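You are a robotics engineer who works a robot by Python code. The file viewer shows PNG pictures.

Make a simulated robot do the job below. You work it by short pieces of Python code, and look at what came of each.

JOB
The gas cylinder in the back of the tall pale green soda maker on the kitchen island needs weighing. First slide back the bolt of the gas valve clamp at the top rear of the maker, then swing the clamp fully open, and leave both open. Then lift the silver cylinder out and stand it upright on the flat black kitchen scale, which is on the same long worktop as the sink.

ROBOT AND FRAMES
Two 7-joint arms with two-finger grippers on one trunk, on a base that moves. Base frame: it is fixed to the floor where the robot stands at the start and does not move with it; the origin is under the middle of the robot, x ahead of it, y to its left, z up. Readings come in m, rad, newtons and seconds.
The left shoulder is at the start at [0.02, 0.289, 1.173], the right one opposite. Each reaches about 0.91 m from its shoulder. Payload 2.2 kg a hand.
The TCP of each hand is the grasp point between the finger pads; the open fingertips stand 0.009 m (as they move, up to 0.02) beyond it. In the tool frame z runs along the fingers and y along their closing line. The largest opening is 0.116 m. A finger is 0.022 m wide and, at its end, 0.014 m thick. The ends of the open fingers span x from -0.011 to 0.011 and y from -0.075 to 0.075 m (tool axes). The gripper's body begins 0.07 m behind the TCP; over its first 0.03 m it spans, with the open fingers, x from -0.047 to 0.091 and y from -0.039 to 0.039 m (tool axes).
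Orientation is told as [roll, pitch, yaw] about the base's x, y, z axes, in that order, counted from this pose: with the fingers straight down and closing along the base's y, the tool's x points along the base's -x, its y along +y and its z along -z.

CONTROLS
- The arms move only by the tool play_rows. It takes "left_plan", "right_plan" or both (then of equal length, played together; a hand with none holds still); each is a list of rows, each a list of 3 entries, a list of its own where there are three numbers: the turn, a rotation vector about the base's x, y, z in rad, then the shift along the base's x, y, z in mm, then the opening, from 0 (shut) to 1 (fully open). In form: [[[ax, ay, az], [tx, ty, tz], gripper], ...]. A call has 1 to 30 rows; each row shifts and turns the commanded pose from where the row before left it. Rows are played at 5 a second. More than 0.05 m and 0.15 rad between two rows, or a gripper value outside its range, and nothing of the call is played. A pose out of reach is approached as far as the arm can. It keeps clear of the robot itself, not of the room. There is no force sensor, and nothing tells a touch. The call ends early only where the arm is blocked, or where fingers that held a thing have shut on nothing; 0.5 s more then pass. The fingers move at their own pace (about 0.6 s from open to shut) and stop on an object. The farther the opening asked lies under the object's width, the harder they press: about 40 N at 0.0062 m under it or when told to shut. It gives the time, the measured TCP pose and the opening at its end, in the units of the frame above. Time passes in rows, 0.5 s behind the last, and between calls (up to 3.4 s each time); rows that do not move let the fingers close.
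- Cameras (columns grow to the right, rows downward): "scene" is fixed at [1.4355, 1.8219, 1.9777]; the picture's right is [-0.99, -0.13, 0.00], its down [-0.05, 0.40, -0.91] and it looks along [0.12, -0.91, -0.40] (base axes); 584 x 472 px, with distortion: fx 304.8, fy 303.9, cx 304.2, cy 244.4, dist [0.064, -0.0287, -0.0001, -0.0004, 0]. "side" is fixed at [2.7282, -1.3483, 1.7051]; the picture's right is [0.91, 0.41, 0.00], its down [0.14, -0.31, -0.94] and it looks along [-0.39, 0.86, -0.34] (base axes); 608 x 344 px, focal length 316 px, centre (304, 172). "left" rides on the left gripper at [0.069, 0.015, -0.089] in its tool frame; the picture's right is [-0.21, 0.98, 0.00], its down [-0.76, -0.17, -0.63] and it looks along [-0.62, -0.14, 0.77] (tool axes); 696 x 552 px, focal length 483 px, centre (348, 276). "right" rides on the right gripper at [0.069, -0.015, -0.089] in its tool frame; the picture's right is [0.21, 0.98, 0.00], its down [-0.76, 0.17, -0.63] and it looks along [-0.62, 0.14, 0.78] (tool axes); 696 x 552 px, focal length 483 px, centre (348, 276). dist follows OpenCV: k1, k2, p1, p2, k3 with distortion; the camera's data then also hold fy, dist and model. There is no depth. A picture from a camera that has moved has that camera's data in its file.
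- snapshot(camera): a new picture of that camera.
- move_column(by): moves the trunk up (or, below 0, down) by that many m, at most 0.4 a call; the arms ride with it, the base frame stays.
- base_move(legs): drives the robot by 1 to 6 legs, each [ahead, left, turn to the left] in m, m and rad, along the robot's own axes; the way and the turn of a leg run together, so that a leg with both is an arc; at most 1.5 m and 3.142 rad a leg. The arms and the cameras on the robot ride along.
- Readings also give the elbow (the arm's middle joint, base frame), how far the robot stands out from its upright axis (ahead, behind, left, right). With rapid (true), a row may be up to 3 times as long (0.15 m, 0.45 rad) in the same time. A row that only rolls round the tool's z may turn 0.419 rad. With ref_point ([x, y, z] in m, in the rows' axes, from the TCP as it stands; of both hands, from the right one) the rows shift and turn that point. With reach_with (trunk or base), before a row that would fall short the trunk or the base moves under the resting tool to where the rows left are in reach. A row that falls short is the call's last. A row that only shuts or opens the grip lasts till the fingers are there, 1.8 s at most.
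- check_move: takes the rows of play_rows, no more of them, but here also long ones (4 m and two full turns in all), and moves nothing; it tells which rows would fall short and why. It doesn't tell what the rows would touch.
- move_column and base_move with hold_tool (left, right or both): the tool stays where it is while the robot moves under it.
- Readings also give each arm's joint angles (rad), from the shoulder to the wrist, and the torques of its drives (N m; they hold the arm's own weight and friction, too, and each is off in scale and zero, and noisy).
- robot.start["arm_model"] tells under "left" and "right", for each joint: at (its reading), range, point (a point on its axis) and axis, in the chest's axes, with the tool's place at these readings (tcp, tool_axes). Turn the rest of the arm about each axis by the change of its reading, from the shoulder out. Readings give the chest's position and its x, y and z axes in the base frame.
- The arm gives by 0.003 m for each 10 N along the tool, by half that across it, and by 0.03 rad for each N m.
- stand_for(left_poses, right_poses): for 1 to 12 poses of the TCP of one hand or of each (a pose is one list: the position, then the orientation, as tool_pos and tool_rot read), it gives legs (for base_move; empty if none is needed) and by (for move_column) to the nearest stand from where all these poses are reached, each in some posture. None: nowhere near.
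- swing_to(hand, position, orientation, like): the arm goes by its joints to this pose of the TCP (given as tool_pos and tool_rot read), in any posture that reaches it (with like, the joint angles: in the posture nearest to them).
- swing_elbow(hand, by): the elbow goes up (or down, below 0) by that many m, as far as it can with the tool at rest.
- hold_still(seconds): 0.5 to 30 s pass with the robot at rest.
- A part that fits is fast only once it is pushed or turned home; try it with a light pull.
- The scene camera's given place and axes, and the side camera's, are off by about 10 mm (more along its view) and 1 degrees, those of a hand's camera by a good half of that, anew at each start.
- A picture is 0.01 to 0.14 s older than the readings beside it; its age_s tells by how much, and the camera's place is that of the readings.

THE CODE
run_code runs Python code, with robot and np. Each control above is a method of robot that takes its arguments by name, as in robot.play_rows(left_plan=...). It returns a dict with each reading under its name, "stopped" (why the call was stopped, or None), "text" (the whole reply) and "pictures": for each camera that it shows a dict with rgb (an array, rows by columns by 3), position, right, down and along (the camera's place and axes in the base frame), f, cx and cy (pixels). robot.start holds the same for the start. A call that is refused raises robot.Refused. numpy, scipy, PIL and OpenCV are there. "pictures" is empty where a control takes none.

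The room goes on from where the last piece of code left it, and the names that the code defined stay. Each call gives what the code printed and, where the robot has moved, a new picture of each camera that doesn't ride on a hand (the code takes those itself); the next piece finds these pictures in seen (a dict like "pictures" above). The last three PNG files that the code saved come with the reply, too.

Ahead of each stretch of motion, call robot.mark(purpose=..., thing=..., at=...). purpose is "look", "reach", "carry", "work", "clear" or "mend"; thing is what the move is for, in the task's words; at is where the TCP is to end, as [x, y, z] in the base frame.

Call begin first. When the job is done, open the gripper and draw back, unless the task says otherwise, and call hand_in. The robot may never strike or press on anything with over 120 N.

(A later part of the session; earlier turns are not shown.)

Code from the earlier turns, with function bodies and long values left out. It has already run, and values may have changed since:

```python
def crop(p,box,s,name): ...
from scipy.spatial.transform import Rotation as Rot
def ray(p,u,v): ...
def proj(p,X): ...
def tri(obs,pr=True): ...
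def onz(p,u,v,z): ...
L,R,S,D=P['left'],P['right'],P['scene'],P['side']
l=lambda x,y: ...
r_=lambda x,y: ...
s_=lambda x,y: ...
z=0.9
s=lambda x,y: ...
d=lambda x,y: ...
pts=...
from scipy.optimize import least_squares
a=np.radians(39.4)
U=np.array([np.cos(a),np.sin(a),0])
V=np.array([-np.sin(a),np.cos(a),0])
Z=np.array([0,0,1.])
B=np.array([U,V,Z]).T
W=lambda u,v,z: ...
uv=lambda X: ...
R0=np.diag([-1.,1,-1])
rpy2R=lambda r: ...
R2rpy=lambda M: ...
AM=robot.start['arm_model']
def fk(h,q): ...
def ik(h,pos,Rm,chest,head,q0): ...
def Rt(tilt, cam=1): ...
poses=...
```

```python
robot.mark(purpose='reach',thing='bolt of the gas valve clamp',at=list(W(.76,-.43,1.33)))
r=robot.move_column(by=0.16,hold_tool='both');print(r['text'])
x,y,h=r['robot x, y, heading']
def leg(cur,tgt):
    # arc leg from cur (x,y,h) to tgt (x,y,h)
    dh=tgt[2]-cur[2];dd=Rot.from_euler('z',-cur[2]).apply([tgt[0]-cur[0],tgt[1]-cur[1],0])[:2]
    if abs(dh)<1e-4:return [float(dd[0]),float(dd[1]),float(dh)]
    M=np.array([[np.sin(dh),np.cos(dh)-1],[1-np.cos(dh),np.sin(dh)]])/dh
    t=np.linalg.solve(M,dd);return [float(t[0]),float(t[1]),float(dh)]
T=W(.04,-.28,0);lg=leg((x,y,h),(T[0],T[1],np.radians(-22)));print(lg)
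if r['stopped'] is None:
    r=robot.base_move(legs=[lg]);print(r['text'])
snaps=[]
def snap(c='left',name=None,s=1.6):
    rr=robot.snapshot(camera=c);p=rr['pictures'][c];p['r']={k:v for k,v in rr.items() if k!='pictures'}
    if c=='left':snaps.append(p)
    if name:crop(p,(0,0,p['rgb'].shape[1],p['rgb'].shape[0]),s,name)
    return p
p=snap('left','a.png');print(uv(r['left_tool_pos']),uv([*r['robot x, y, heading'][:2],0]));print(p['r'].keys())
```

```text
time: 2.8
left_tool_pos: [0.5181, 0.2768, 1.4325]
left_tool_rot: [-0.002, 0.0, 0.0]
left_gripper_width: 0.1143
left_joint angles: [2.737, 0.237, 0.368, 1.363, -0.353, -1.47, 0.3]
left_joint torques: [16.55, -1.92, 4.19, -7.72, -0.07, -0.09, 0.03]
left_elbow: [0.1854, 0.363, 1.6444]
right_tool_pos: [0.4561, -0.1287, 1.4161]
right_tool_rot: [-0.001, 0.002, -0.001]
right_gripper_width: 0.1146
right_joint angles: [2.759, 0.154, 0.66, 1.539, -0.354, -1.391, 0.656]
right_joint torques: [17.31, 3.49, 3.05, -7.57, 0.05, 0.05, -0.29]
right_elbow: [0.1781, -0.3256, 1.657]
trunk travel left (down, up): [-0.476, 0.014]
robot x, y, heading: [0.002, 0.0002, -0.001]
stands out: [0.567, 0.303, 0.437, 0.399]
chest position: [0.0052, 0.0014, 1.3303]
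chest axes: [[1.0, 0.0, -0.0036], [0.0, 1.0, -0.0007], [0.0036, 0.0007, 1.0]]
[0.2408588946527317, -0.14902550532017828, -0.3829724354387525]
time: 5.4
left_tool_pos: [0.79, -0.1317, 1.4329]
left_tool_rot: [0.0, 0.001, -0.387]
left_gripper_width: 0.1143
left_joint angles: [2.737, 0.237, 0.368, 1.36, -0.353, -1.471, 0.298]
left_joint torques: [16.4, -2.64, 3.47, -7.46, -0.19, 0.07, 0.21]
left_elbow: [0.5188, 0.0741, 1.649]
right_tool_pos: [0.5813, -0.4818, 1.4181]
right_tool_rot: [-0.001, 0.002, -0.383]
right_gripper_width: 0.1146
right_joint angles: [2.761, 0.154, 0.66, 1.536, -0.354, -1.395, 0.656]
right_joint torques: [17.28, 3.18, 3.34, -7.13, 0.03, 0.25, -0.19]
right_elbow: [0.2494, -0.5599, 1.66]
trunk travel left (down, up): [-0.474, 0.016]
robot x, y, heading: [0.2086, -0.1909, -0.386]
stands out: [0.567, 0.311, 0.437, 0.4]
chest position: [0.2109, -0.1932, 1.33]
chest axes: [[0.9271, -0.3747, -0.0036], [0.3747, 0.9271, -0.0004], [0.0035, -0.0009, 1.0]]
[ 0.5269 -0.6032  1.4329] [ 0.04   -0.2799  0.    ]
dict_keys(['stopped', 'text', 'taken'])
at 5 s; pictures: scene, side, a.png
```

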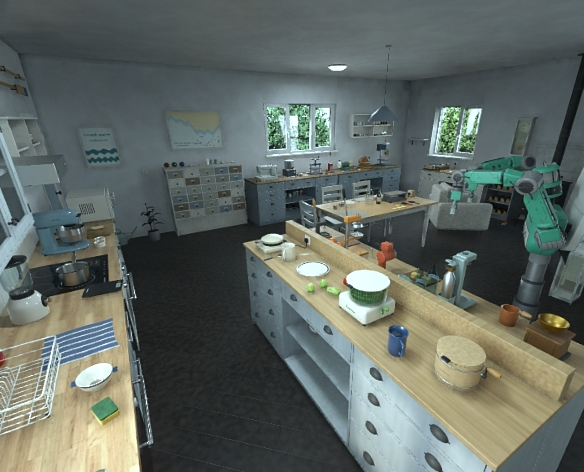

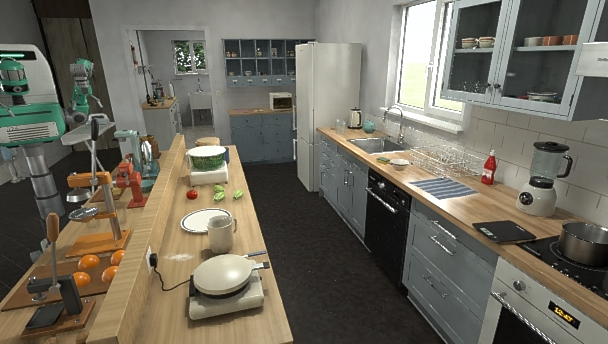

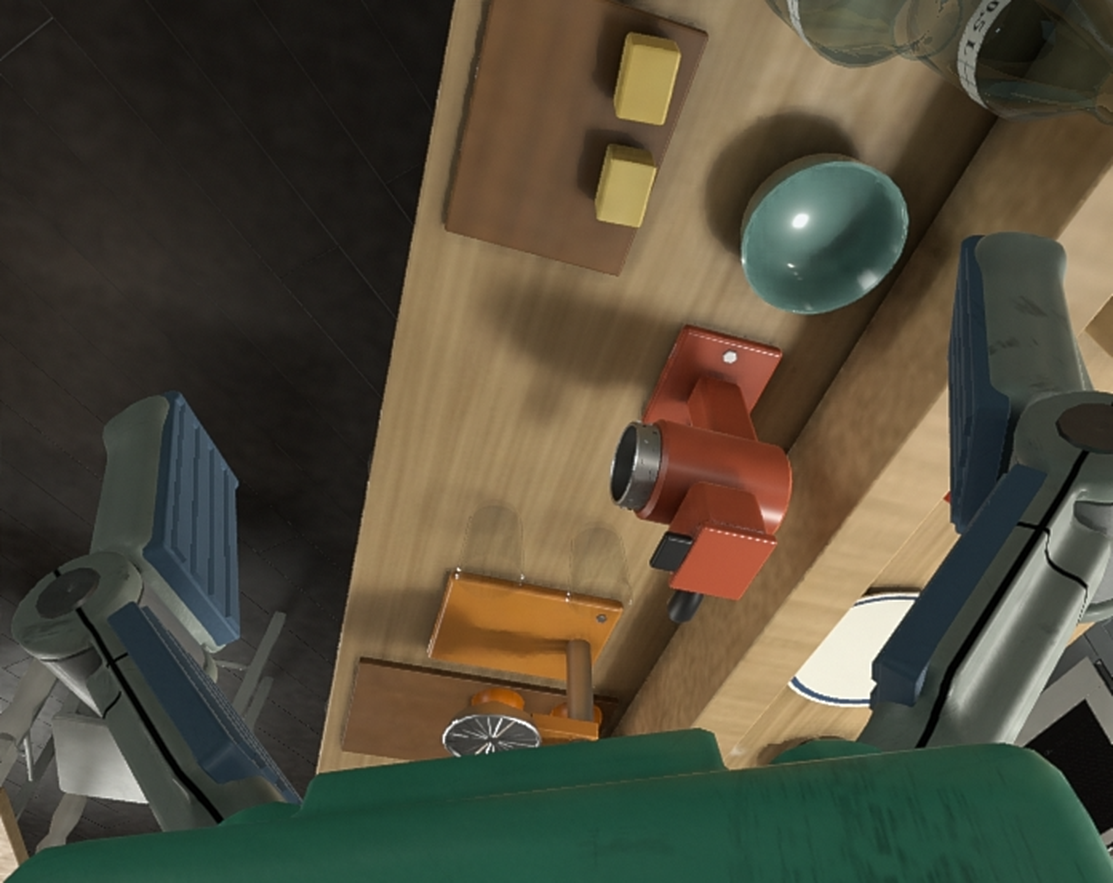

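```python
from scipy.spatial.transform import Slerp
cur={'p':np.array(r['left_tool_pos']),'R':rpy2R(r['left_tool_rot']),'g':1.0}
def rows_from(poses,start=None):
    p0,R0_=(cur['p'],cur['R']) if start is None else start;rows=[]
    for p,Rm,g in poses:
        rows.append([[float(x) for x in Rot.from_matrix(Rm@R0_.T).as_rotvec()],[float(x) for x in (p-p0)*1000],float(np.clip(g,0,1))]);p0,R0_=p,Rm
    return rows
def line(p1,R1,g1,n=None,start=None,ctrl=None,ease=0.5,step=0.03,astep=0.11):
    p0,R0_,g0=(cur['p'],cur['R'],cur['g']) if start is None else start
    rv=Rot.from_matrix(R1@R0_.T).as_rotvec()
    if n is None:n=int(max(2,np.ceil(np.linalg.norm(p1-p0)/step),np.ceil(np.linalg.norm(rv)/astep)))
    out=[]
    for i in range(1,n+1):
        t=i/n;t=(1-ease)*t+ease*(3*t*t-2*t**3)
        p=p0+(p1-p0)*t if ctrl is None else (1-t)**2*p0+2*t*(1-t)*ctrl+t*t*p1
        out.append((p,Rot.from_rotvec(rv*t).as_matrix()@R0_,g0+(g1-g0)*t))
    return out
def show(r):
    M=rpy2R(r['left_tool_rot'])
    print('t',r['time'],'stopped',r['stopped'],'tcp uv',uv(r['left_tool_pos']),'err mm',uv(np.array(r['left_tool_pos'])-cur['p'])*1000,'rot err',uv(Rot.from_matrix(M@cur['R'].T).as_rotvec()),'w',r['left_gripper_width'])
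    print('  q',r['left_joint angles'],'tau',r['left_joint torques'],'elbow',uv(r['left_elbow']),'chest z',r['chest position'][2])
def play(poses):
    global r
    r=robot.play_rows(left_plan=rows_from(poses))
    cur['p'],cur['R'],cur['g']=poses[-1]
    show(r)
    if r['stopped']:print(r['text'])
    return r
ps=line(W(.80,-.415,1.335),Rt(5),0.6)
c=robot.check_move(left_plan=rows_from(ps));print(len(ps),c)
```

```text
19 {'stopped': None, 'text': 'every row is in reach', 'every row is in reach': '', 'pictures': {}}
at 5 s; pictures: scene, side
```

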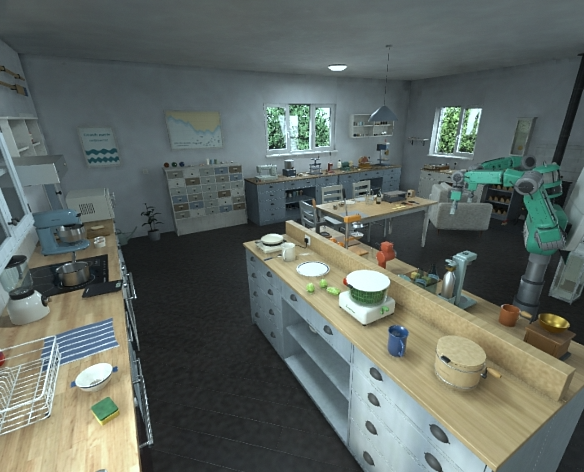

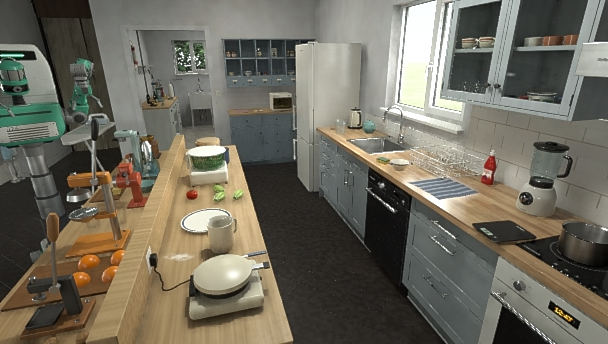

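```python
robot.mark(purpose='reach',thing='bolt of the gas valve clamp',at=list(ps[-1][0]))
play(ps);p=snap('left','a.png',2)
```

```text
t 10.7 stopped None tcp uv [ 0.802  -0.4149  1.3368] err mm [2.0477 0.1298 1.8   ] rot err [-0.001   0.0027 -0.004 ] w 0.0669
  q [2.611, 0.965, 0.503, 1.211, -0.972, -1.689, -2.096] tau [13.88, -16.01, 8.58, -4.41, 0.1, 0.06, 0.16] elbow [ 0.6221 -0.1388  1.5079] chest z 1.3317
at 11 s; pictures: scene, side, a.png
```

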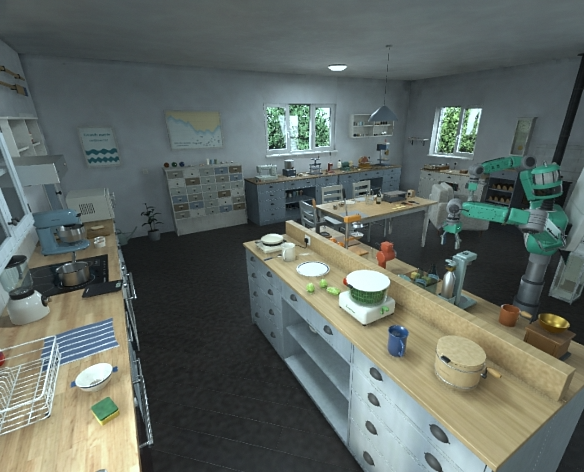

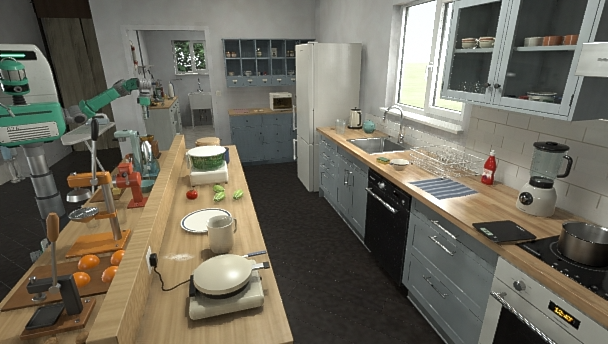

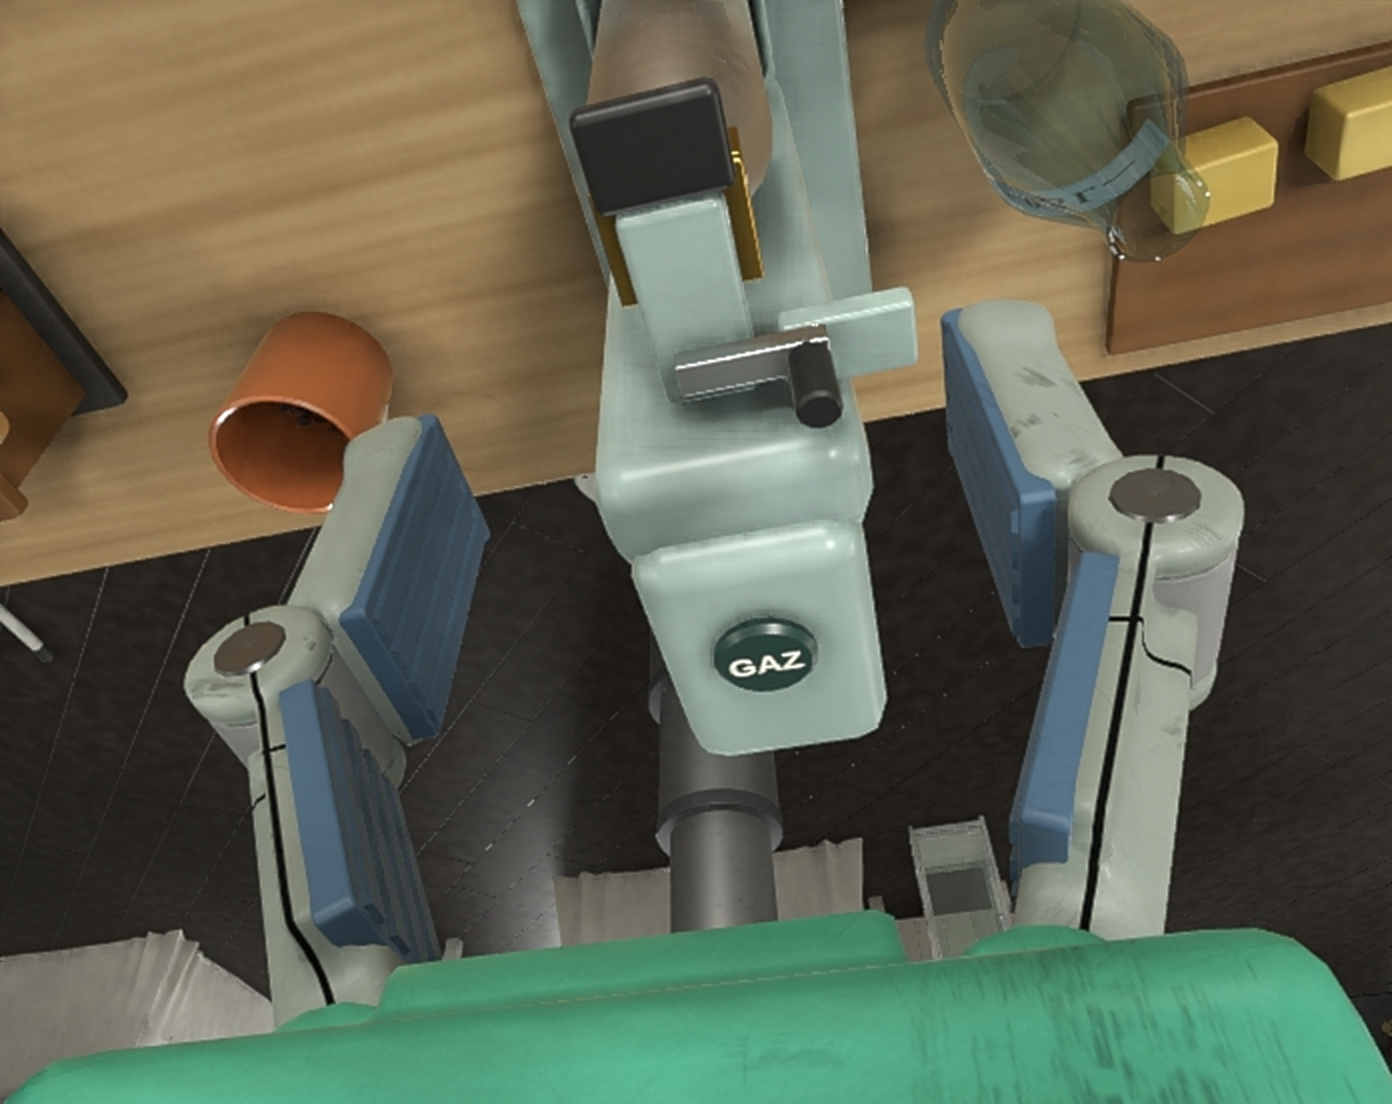

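```python
L1=snaps[0];L2=snaps[1]
crop(L2,(270,20,470,230),6,'a.png')
crop(L,(260,330,370,420),12,'b.png')
crop(L2,(150,130,570,390),3.4,'c.png')
```

```text
at 11 s; pictures: a.png, b.png, c.png
```

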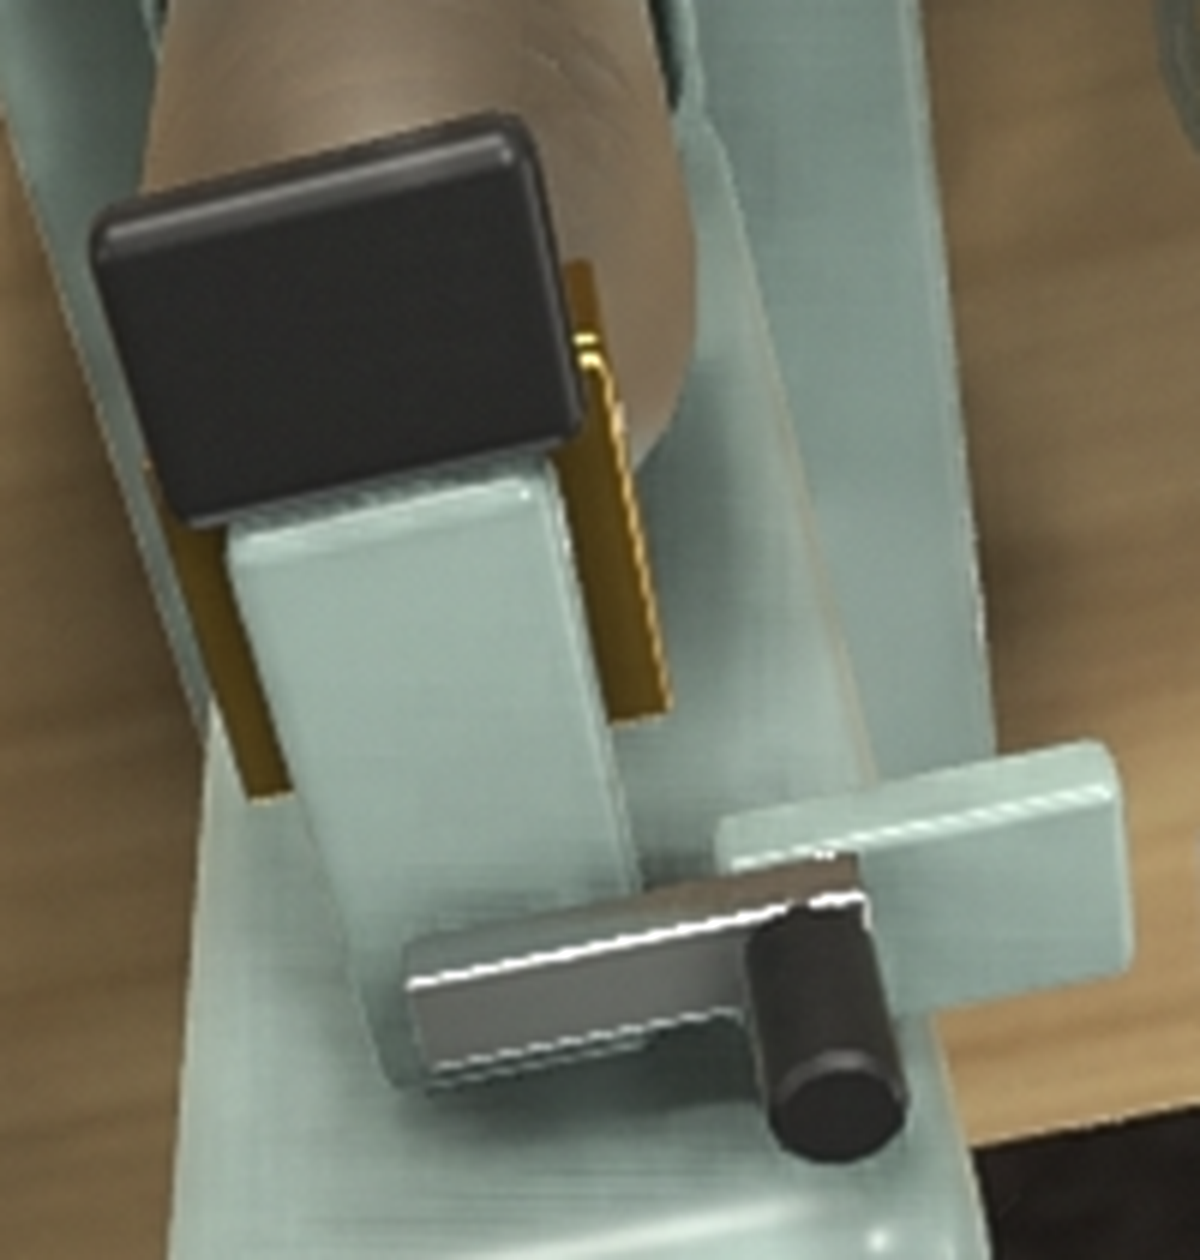

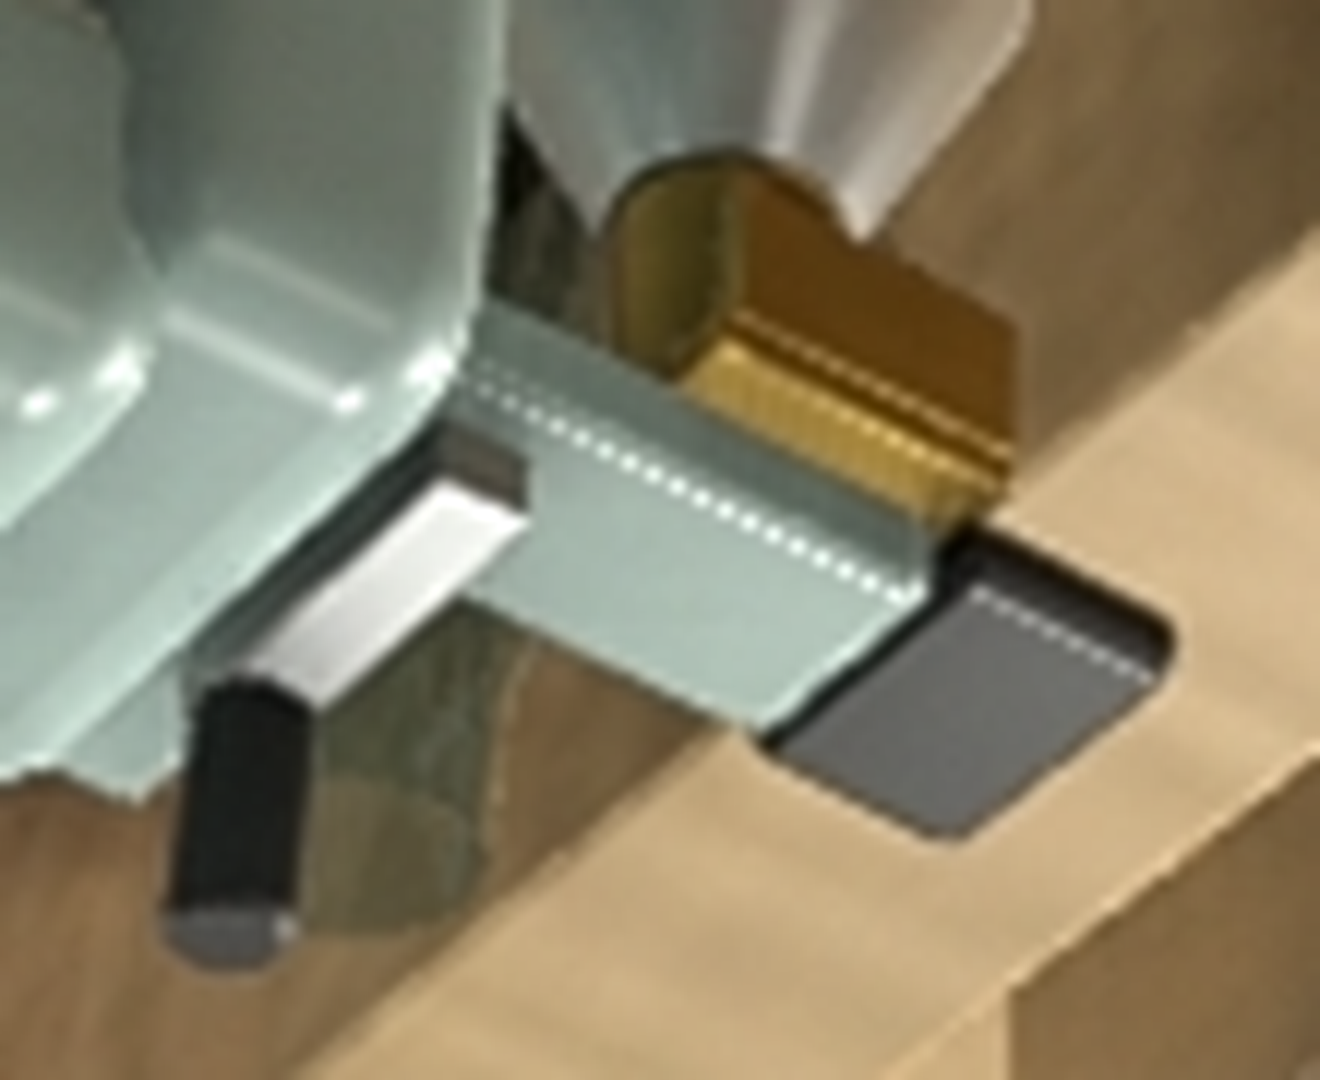

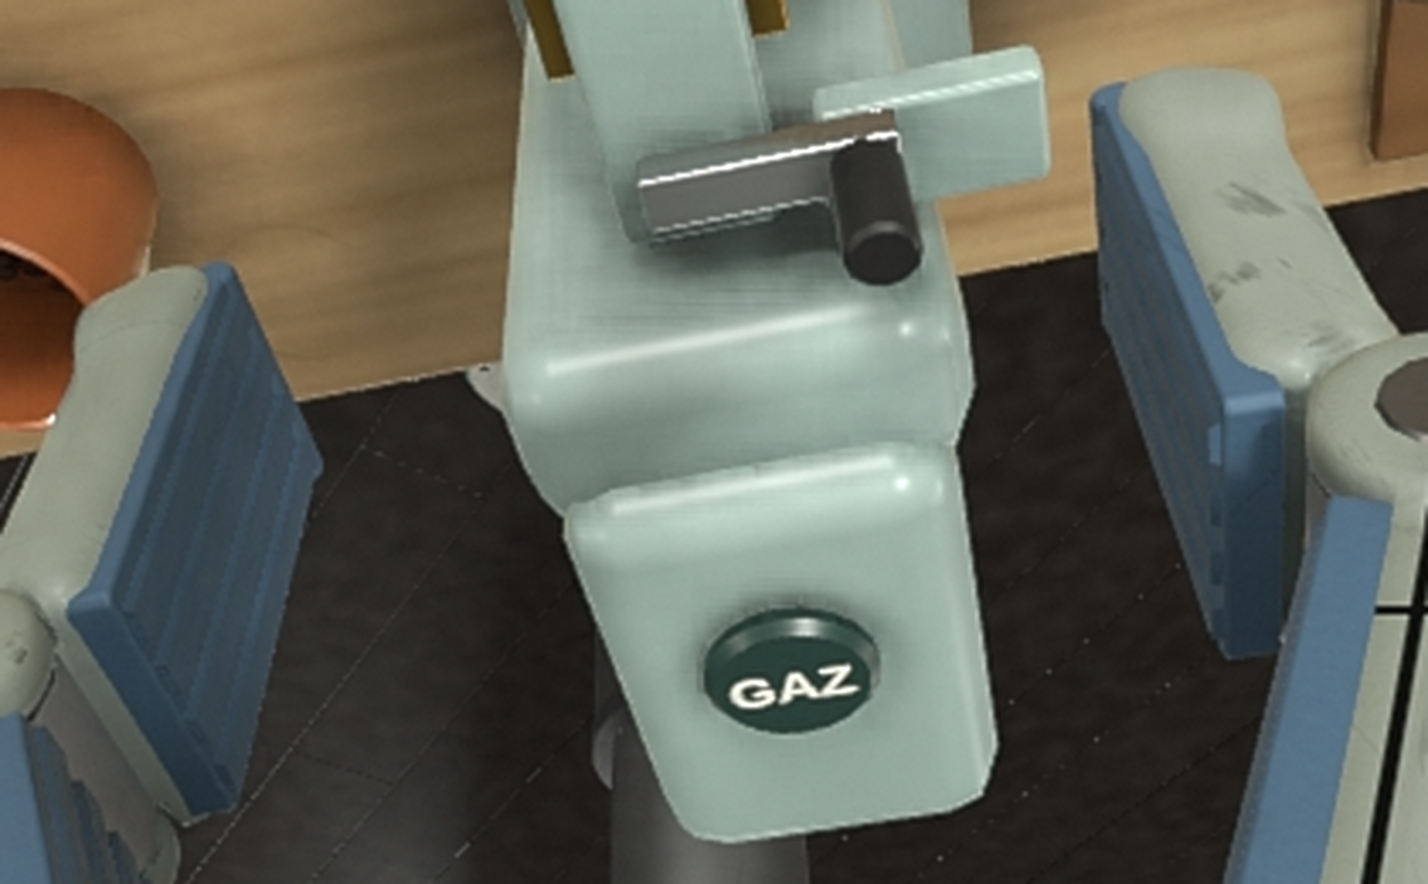

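```python
l0=lambda x,y:(L,260+x/12,330+y/12)
l2=lambda x,y:(L2,270+x/6,20+y/6)
l2c=lambda x,y:(L2,150+x/3.4,130+y/3.4)
l1=lambda x,y:(L1,x/1.6,y/1.6)
rr_=lambda x,y:(R,x-696,y)
OB={'knob':[l0(230,938),l2(838,1110),r_(403,598)],
'boltA':[l0(528,517),l2(408,986)],
'boltB':[l0(443,478),l2(430,1073)],
'tabL':[l0(1163,682),l2(92,250),r_(762,520)],
'tabR':[l0(952,848),l2(528,140),r_(555,582)],
'tabR2':[l0(770,752),l2(578,432)],
'levL':[l0(922,598),l2(228,552)],
'levR':[l0(765,735),l2(545,478)],
'guide':[l0(137,803),l2(1120,790),r_(160,445)],
'guide2':[l2(1133,970),r_(115,372)],
'valveF':[l0(735,325),l2(250,800)],
'button':[(L,219.8,371),l2c(790,678),r_(458,315)],
'board':[l1(707,33),(L2,1129/2,103/2),rr_(1019,292)],
'board2':[l1(447,230),rr_(864,268)],
}
for k,o in OB.items():
    X=tri(o,False);X2=tri(o[:2],False);print(k,uv(X),[np.round(proj(p,X)-[u,v],1) for p,u,v in o],'| L only',uv(X2),[np.round(proj(p,X2)-[u,v],1) for p,u,v in o[:2]])
def adj(p,x):
    M=np.array([p['right'],p['down'],p['along']]).T;M2=M@Rot.from_rotvec(x[:3]).as_matrix()
    q=dict(p);q['right'],q['down'],q['along']=M2.T;q['position']=np.array(p['position'])+M@x[3:6];return q
def BA(OB,pr=True):
    ks=list(OB);X0=np.array([tri(OB[k],False) for k in ks])
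    cams=[];[cams.append(p) for k in ks for p,_,_ in OB[k] if not any(p is c for c in cams)]
    n=len(cams)
    def cs(x):return [adj(adj(c,x[6:12] if c is R else x[:6]),x[12+6*i:18+6*i]) for i,c in enumerate(cams)]
    def f(x):
        C=cs(x);X=x[12+6*n:].reshape(-1,3);res=[]
        for k,Xk in zip(ks,X):
            for p,u,v in OB[k]:res+=list((proj(C[[p is c for c in cams].index(True)],Xk)-[u,v])/0.8)
        sg=np.r_[np.tile([.007]*3+[.004]*3,2),np.concatenate([[.002]*3+([.0015]*3 if (c is L or c is R) else [.0006]*3) for c in cams])]
        return np.r_[res,x[:12+6*n]/sg]
    s=least_squares(f,np.r_[np.zeros(12+6*n),X0.ravel()],x_scale=0.001)
    cov=np.linalg.inv(s.jac.T@s.jac);sd=np.sqrt(np.diag(cov))
    X=s.x[12+6*n:].reshape(-1,3)
    if pr:
        print('cost',s.cost,'left',s.x[:6],sd[:6],'right',s.x[6:12])
        for i,k in enumerate(ks):print(k,uv(X[i]),sd[12+6*n+3*i:15+6*n+3*i])
    return s.x[:6],dict(zip(ks,X)),cams,cs(s.x)
cal,XX,cams,CC=BA(OB)
```

```text
knob [ 0.7364 -0.4337  1.2292] [array([-0.4,  4.3]), array([ 2.8, -0.4]), array([ 1.9, -4.3])] | L only [ 0.7347 -0.432   1.2261] [array([-0.5,  0.3]), array([-1. , -0.7])]
boltA [ 0.7385 -0.3967  1.2013] [array([-0.8,  0.3]), array([-1.4, -1. ])] | L only [ 0.7385 -0.3967  1.2013] [array([-0.8,  0.3]), array([-1.4, -1. ])]
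boltB [ 0.7295 -0.3966  1.2019] [array([-0.9,  0.4]), array([-1.6, -1.1])] | L only [ 0.7295 -0.3966  1.2019] [array([-0.9,  0.4]), array([-1.6, -1.1])]
tabL [ 0.8034 -0.3894  1.1965] [array([-0.4,  3.5]), array([ 1.7, -0.9]), array([ 1.4, -3.1])] | L only [ 0.8023 -0.3878  1.1934] [array([-0.2,  0. ]), array([-0.5, -0.3])]
tabR [ 0.804  -0.4219  1.1968] [array([-0.6,  4.4]), array([-0.1, -0.9]), array([ 0.9, -4. ])] | L only [ 0.8029 -0.421   1.1923] [array([-0.9,  0.2]), array([-1.9, -1.3])]
tabR2 [ 0.7807 -0.4202  1.1924] [array([-1.2,  0.4]), array([-2.4, -1.7])] | L only [ 0.7807 -0.4202  1.1924] [array([-1.2,  0.4]), array([-2.4, -1.7])]
levL [ 0.7773 -0.3913  1.1941] [array([-0.4,  0.1]), array([-0.8, -0.5])] | L only [ 0.7773 -0.3913  1.1941] [array([-0.4,  0.1]), array([-0.8, -0.5])]
levR [ 0.778  -0.4171  1.1936] [array([-1.1,  0.3]), array([-2.2, -1.5])] | L only [ 0.778  -0.4171  1.1936] [array([-1.1,  0.3]), array([-2.2, -1.5])]
guide [ 0.7402 -0.4626  1.1966] [array([-0.8,  3.8]), array([ 3.1, -1. ]), array([ 2.3, -4. ])] | L only [ 0.7388 -0.4608  1.1936] [array([-0.6,  0.3]), array([-1.2, -0.9])]
guide2 [ 0.7218 -0.4637  1.1983] [array([5.6, 0. ]), array([ 2.3, -1. ])] | L only [ 0.7218 -0.4637  1.1983] [array([5.6, 0. ]), array([ 2.3, -1. ])]
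valveF [ 0.7496 -0.3842  1.1825] [array([-1.4,  0.4]), array([-2.4, -1.6])] | L only [ 0.7496 -0.3842  1.1825] [array([-1.4,  0.4]), array([-2.4, -1.6])]
button [ 0.6566 -0.4066  1.2382] [array([0.6, 4. ]), array([3. , 0.8]), array([ 1.9, -4.4])] | L only [ 0.6545 -0.4048  1.2358] [array([ 0.2, -0.1]), array([0.2, 0.2])]
board [ 0.6486 -0.6222  0.9111] [array([3.3, 2.7]), array([4.9, 2.6]), array([ 2.4, -3.5])] | L only [ 0.6467 -0.6223  0.898 ] [array([ 0. , -0.3]), array([ 0.4, -0.1])]
board2 [ 0.4945 -0.8153  0.9193] [array([-0.3,  0.4]), array([ 0.3, -0.1])] | L only [ 0.4945 -0.8153  0.9193] [array([-0.3,  0.4]), array([ 0.3, -0.1])]
cost 11.734163773647133 left [-0.0023  0.0033  0.0025 -0.0013  0.     -0.0018] [0.0044 0.0047 0.004  0.002  0.0028 0.003 ] right [ 0.0068 -0.0003  0.0028  0.0024 -0.004  -0.0017]
knob [ 0.7341 -0.4323  1.2271] [0.0016 0.0013 0.0036]
boltA [ 0.738  -0.3971  1.2023] [0.0015 0.0012 0.0037]
boltB [ 0.7288 -0.3969  1.2029] [0.0015 0.0012 0.0036]
tabL [ 0.8022 -0.3878  1.1937] [0.0016 0.0013 0.0038]
tabR [ 0.8028 -0.4214  1.1939] [0.0017 0.0013 0.0038]
tabR2 [ 0.7801 -0.4209  1.1935] [0.0016 0.0013 0.0038]
levL [ 0.7772 -0.3915  1.1951] [0.0016 0.0012 0.0037]
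levR [ 0.7775 -0.4177  1.1946] [0.0016 0.0013 0.0038]
guide [ 0.738  -0.4616  1.1942] [0.0015 0.0013 0.0037]
guide2 [ 0.718  -0.4619  1.193 ] [0.0015 0.0013 0.0037]
valveF [ 0.7489 -0.3848  1.1836] [0.0015 0.0012 0.0037]
button [ 0.6535 -0.4047  1.2368] [0.0013 0.0012 0.0034]
board [ 0.6477 -0.6222  0.904 ] [0.0013 0.0014 0.006 ]
board2 [ 0.4966 -0.8266  0.8929] [0.0033 0.0034 0.0084]
at 11 s; pictures: none, as the robot has not moved
```

```python
def tool_of(p):
    # tool pose from nominal camera pose
    M=np.array([p['right'],p['down'],p['along']]).T;Rm=M@Mct.T;return np.array(p['position'])-Rm@pct,Rm
Rm=rpy2R(r['left_tool_rot']);Mct=Rm.T@np.array([L2['right'],L2['down'],L2['along']]).T;pct=Rm.T@(L2['position']-np.array(r['left_tool_pos']));print(Mct.T,pct)
Rm=rpy2R(robot.start['left_tool_rot']);print((Rm.T@np.array([L['right'],L['down'],L['along']]).T).T,Rm.T@(L['position']-np.array(robot.start['left_tool_pos'])))
def onplane(p,u,v,n,c):
    o,d=ray(p,u,v);return o+d*(c-o@n)/(d@n)
def fing(p,u,v,y,c):
    t,Rm=tool_of(p);X=onplane(adj(p,c),u,v,Rm[:,1],t@Rm[:,1]+y);return Rm.T@(X-t)
for c in (np.zeros(6),cal):
    w=0.0669/2
    for px,y in [((230,265),-w),((322,468),-w),((1092,100),w),((1104,322),w),((108,602),-w),((235,806),-w),((1225,403),w),((1228,658),w)]:print(px,fing(*l2c(*px),y,c))
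    w=0.1143/2
    for px,y in [((222,490),-w),((295,602),-w),((1204,302),w),((1187,440),w)]:print(px,fing(L,px[0]/2,px[1]/2,y,c))
    print()
A2=adj(L2,cal);A0=adj(L,cal)
print('lever root',uv(onz(A2,*l2(395,1088)[1:],1.195)),uv(onz(A2,*l2(648,1045)[1:],1.195)))
print('column side rear edge',uv(onplane(A0,*l0(505,50)[1:],V,-.368)),uv(onplane(A0,*l0(462,350)[1:],V,-.37)))
print('col top',uv(onplane(A2,*l2c(550,370)[1:],U,.718)),uv(onplane(A2,*l2c(505,370)[1:],U,.715)),uv(onplane(A2,*l2c(965,310)[1:],U,.715)))
for px in [(735,325),(742,170),(1017,325),(1010,462),(1003,490)]:print('valve',uv(onplane(A0,*l0(*px)[1:],V,-.3855)))
for px in [(672,708),(603,350),(590,260)]:print('valve',uv(onplane(A2,*l2(*px)[1:],V,-.4238)))
for px in [(975,520),(1175,628),(1163,682),(965,590)]:print('tab',uv(onplane(A0,*l0(*px)[1:],V,-.3878)))
for px in [(485,295),(925,525),(922,598),(460,368)]:print('lever',uv(onplane(A0,*l0(*px)[1:],V,-.3915)))
for px in [(635,472),(716,520),(713,462),(640,422)]:print('pocket',uv(onplane(A0,px[0]/2,px[1]/2,V,-.362)))
for px in [(693,660),(693,520),(607,660),(665,697),(620,700)]:print('cyl',uv(onplane(A0,px[0]/2,px[1]/2,W(.6,-.8,0),W(.6,-.8,0)@W(.76,-.4046,0))))
```

```text
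[[-0.2124  0.9772 -0.0021]
 [-0.7558 -0.1656 -0.6334]
 [-0.6193 -0.1329  0.7738]] [ 0.069   0.0138 -0.0886]
[[-0.2143  0.9767 -0.0001]
 [-0.756  -0.1659 -0.6331]
 [-0.6184 -0.1356  0.774 ]] [ 0.0704  0.0148 -0.0887]
(230, 265) [ 0.0114 -0.0334  0.0206]
(322, 468) [-0.0091 -0.0334  0.0207]
(1092, 100) [0.0073 0.0335 0.0277]
(1104, 322) [-0.0138  0.0335  0.0283]
(108, 602) [ 0.0105 -0.0334 -0.0164]
(235, 806) [-0.0094 -0.0334 -0.0159]
(1225, 403) [ 0.0069  0.0335 -0.0111]
(1228, 658) [-0.0141  0.0335 -0.0115]
(222, 490) [ 0.014  -0.0572  0.0075]
(295, 602) [-0.0049 -0.0572  0.0075]
(1204, 302) [0.0143 0.0571 0.0071]
(1187, 440) [-0.0034  0.0571  0.0071]

(230, 265) [ 0.0132 -0.0334  0.0176]
(322, 468) [-0.007  -0.0334  0.0177]
(1092, 100) [0.0063 0.0335 0.0298]
(1104, 322) [-0.0155  0.0335  0.0303]
(108, 602) [ 0.0126 -0.0334 -0.0191]
(235, 806) [-0.0069 -0.0334 -0.0186]
(1225, 403) [ 0.0056  0.0335 -0.0097]
(1228, 658) [-0.0162  0.0335 -0.0102]
(222, 490) [ 0.0156 -0.0572  0.0051]
(295, 602) [-0.0031 -0.0572  0.0051]
(1204, 302) [0.0144 0.0571 0.0069]
(1187, 440) [-0.0035  0.0571  0.0068]

lever root [ 0.7226 -0.3922  1.195 ] [ 0.7218 -0.4163  1.195 ]
column side rear edge [ 0.7155 -0.368   1.1828] [ 0.7154 -0.37    1.2145]
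col top [ 0.718  -0.3774  1.2185] [ 0.715  -0.3688  1.2126] [ 0.715  -0.4434  1.2192]
valve [ 0.7524 -0.3855  1.1815]
valve [ 0.7523 -0.3855  1.163 ]
valve [ 0.7841 -0.3855  1.1645]
valve [ 0.7834 -0.3855  1.1812]
valve [ 0.7826 -0.3855  1.1848]
valve [ 0.7385 -0.4238  1.1644]
valve [ 0.7788 -0.4238  1.1757]
valve [ 0.7785 -0.4238  1.1552]
tab [ 0.7812 -0.3878  1.1875]
tab [ 0.8043 -0.3878  1.1884]
tab [ 0.8028 -0.3878  1.1953]
tab [ 0.7801 -0.3878  1.1959]
lever [ 0.73   -0.3915  1.1859]
lever [ 0.7783 -0.3915  1.1871]
lever [ 0.7781 -0.3915  1.1954]
lever [ 0.7282 -0.3915  1.1951]
pocket [ 0.7211 -0.362   1.0103]
pocket [ 0.7883 -0.362   1.0071]
pocket [ 0.7873 -0.362   0.9386]
pocket [ 0.722  -0.362   0.9487]
cyl [ 0.7863 -0.3849  1.1217]
cyl [ 0.7865 -0.3847  0.9853]
cyl [ 0.7455 -0.4155  1.1227]
cyl [ 0.7734 -0.3945  1.1512]
cyl [ 0.7531 -0.4098  1.1539]
at 11 s; pictures: none, as the robot has not moved
```

```python
Mn=np.array([[-0.2134,0.977,0.],[-0.756,-0.1655,-0.6333],[-0.6188,-0.135,0.7739]]).T;Mn=Rot.from_matrix(Mn).as_matrix();pn=np.array([0.0693,0.015,-0.0888])
Mct,pct=Mn,pn
TC={'position':pn,'right':Mn[:,0],'down':Mn[:,1],'along':Mn[:,2],'f':L['f'],'cx':348.,'cy':276.}
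FO=[[l2c(230,265)[1:],l2c(322,468)[1:],l2c(1092,100)[1:],l2c(1104,322)[1:]],[l2c(108,602)[1:],l2c(235,806)[1:],l2c(1225,403)[1:],l2c(1228,658)[1:]]]
def fres(c,y):
    q=adj(TC,c);res=[]
    for j,F in enumerate(FO):
        for (sx,sy),px in zip([(1,-1),(-1,-1),(1,1),(-1,1)],F):res+=list((proj(q,[sx*y[0],sy*y[1],y[2+j]])-px)/1.2)
    res+=list((proj(q,[y[4],-y[5],y[6]])-[125,323.5])/1.)+list((proj(q,[y[4],y[5],y[6]])-[577.5,246.5])/1.)
    return np.r_[res,(y[1]-.03345)/.0005,(y[2]-.018)/.003]
y0=np.array([.0105,.0335,.02,-.015,.013,.05,-.02])
s=least_squares(lambda x:np.r_[fres(x[:6],x[6:]),x[:6]/([.007]*3+[.004]*3)],np.r_[np.zeros(6),y0],x_scale=.001);print(s.x,s.cost,np.sqrt(np.diag(np.linalg.inv(s.jac.T@s.jac))));print(s.fun)
def BA(OB,pr=True):
    ks=list(OB);X0=np.array([tri(OB[k],False) for k in ks])
    cams=[];[cams.append(p) for k in ks for p,_,_ in OB[k] if not any(p is c for c in cams)]
    n=len(cams)
    def cs(x):return [adj(adj(c,x[6:12] if c is R else x[:6]),x[12+6*i:18+6*i]) for i,c in enumerate(cams)]
    def f(x):
        C=cs(x);X=x[12+6*n:-7].reshape(-1,3);res=[]
        for k,Xk in zip(ks,X):
            for p,u,v in OB[k]:res+=list((proj(C[[p is c for c in cams].index(True)],Xk)-[u,v])/0.8)
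        sg=np.r_[np.tile([.007]*3+[.004]*3,2),np.concatenate([[.002]*3+([.0015]*3 if (c is L or c is R) else [.0008]*3) for c in cams])]
        return np.r_[res,x[:12+6*n]/sg,fres(x[:6],x[-7:])]
    s=least_squares(f,np.r_[np.zeros(12+6*n),X0.ravel(),y0],x_scale=0.001)
    sd=np.sqrt(np.diag(np.linalg.inv(s.jac.T@s.jac)))
    X=s.x[12+6*n:-7].reshape(-1,3)
    if pr:
        print('cost',s.cost,'left',s.x[:6],sd[:6],'right',s.x[6:12],'fing',s.x[-7:])
        for i,k in enumerate(ks):print(k,uv(X[i]),sd[12+6*n+3*i:15+6*n+3*i])
    return s.x[:6],dict(zip(ks,X)),cams,cs(s.x)
OB.pop('valveF')
cal,XX,cams,CC=BA(OB)
```

```text
[-0.0045  0.0014  0.0042 -0.0002  0.0016 -0.002   0.0101  0.0333  0.0195 -0.0183  0.0112  0.0439 -0.0222] 2.982795990542413 [0.0057 0.0048 0.0021 0.0006 0.0017 0.0023 0.0002 0.0005 0.0025 0.0024 0.0007 0.0008 0.0025]
[ 0.642   1.0225  0.0643 -0.6113 -0.464  -0.4243  0.1241  0.5107 -0.3304 -1.0144 -0.3472  0.5564  0.312   0.4054  0.0442 -0.3027 -0.0006 -0.0036
  0.0005  0.0032 -0.2723  0.4854 -0.6362  0.2034  0.5971 -0.0599  0.4012 -0.508 ]
cost 13.296320652167278 left [-0.0028  0.0025  0.0041 -0.0004  0.0019 -0.0031] [0.0031 0.0028 0.0019 0.0004 0.0015 0.0021] right [ 0.0046 -0.0006  0.0032  0.0026 -0.0028 -0.0017] fing [ 0.0102  0.0335  0.0194 -0.0186  0.0114  0.0442 -0.0226]
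knob [ 0.7341 -0.433   1.2301] [0.0011 0.001  0.0026]
boltA [ 0.738  -0.3979  1.2053] [0.0012 0.001  0.0027]
boltB [ 0.7288 -0.3977  1.2059] [0.0012 0.001  0.0027]
tabL [ 0.8021 -0.3887  1.1969] [0.0011 0.001  0.0029]
tabR [ 0.8026 -0.4222  1.1971] [0.0011 0.0009 0.0029]
tabR2 [ 0.78   -0.4217  1.1966] [0.0011 0.001  0.0029]
levL [ 0.7771 -0.3923  1.1982] [0.0011 0.0009 0.0028]
levR [ 0.7774 -0.4185  1.1978] [0.0011 0.001  0.0029]
guide [ 0.7379 -0.4622  1.1973] [0.0011 0.001  0.0028]
guide2 [ 0.7179 -0.4625  1.1962] [0.0011 0.0011 0.0028]
button [ 0.6537 -0.4054  1.2396] [0.0012 0.001  0.0025]
board [ 0.6479 -0.6221  0.9089] [0.0013 0.0014 0.0048]
board2 [ 0.4973 -0.8255  0.8977] [0.003  0.0031 0.0072]
at 11 s; pictures: none, as the robot has not moved
```

```python
robot.mark(purpose='reach',thing='bolt of the gas valve clamp',at=list(W(.7385,-.433,1.231)))
play(line(W(.7445,-.433,1.265),Rt(10),0.28,n=5,ctrl=W(.755,-.43,1.305)));L3=snap('left','a.png',2)
crop(L3,(260,60,480,290),5,'b.png')
```

```text
t 12.2 stopped None tcp uv [ 0.7453 -0.432   1.2675] err mm [0.7553 0.9801 2.5   ] rot err [ 0.0039 -0.0015  0.0022] w 0.0311
  q [2.599, 1.028, 0.469, 1.457, -0.939, -1.553, -1.939] tau [14.21, -15.44, 9.55, -2.94, 0.17, -0.12, 0.08] elbow [ 0.6289 -0.1268  1.4888] chest z 1.3317
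at 12 s; pictures: scene, side, a.png, b.png
```

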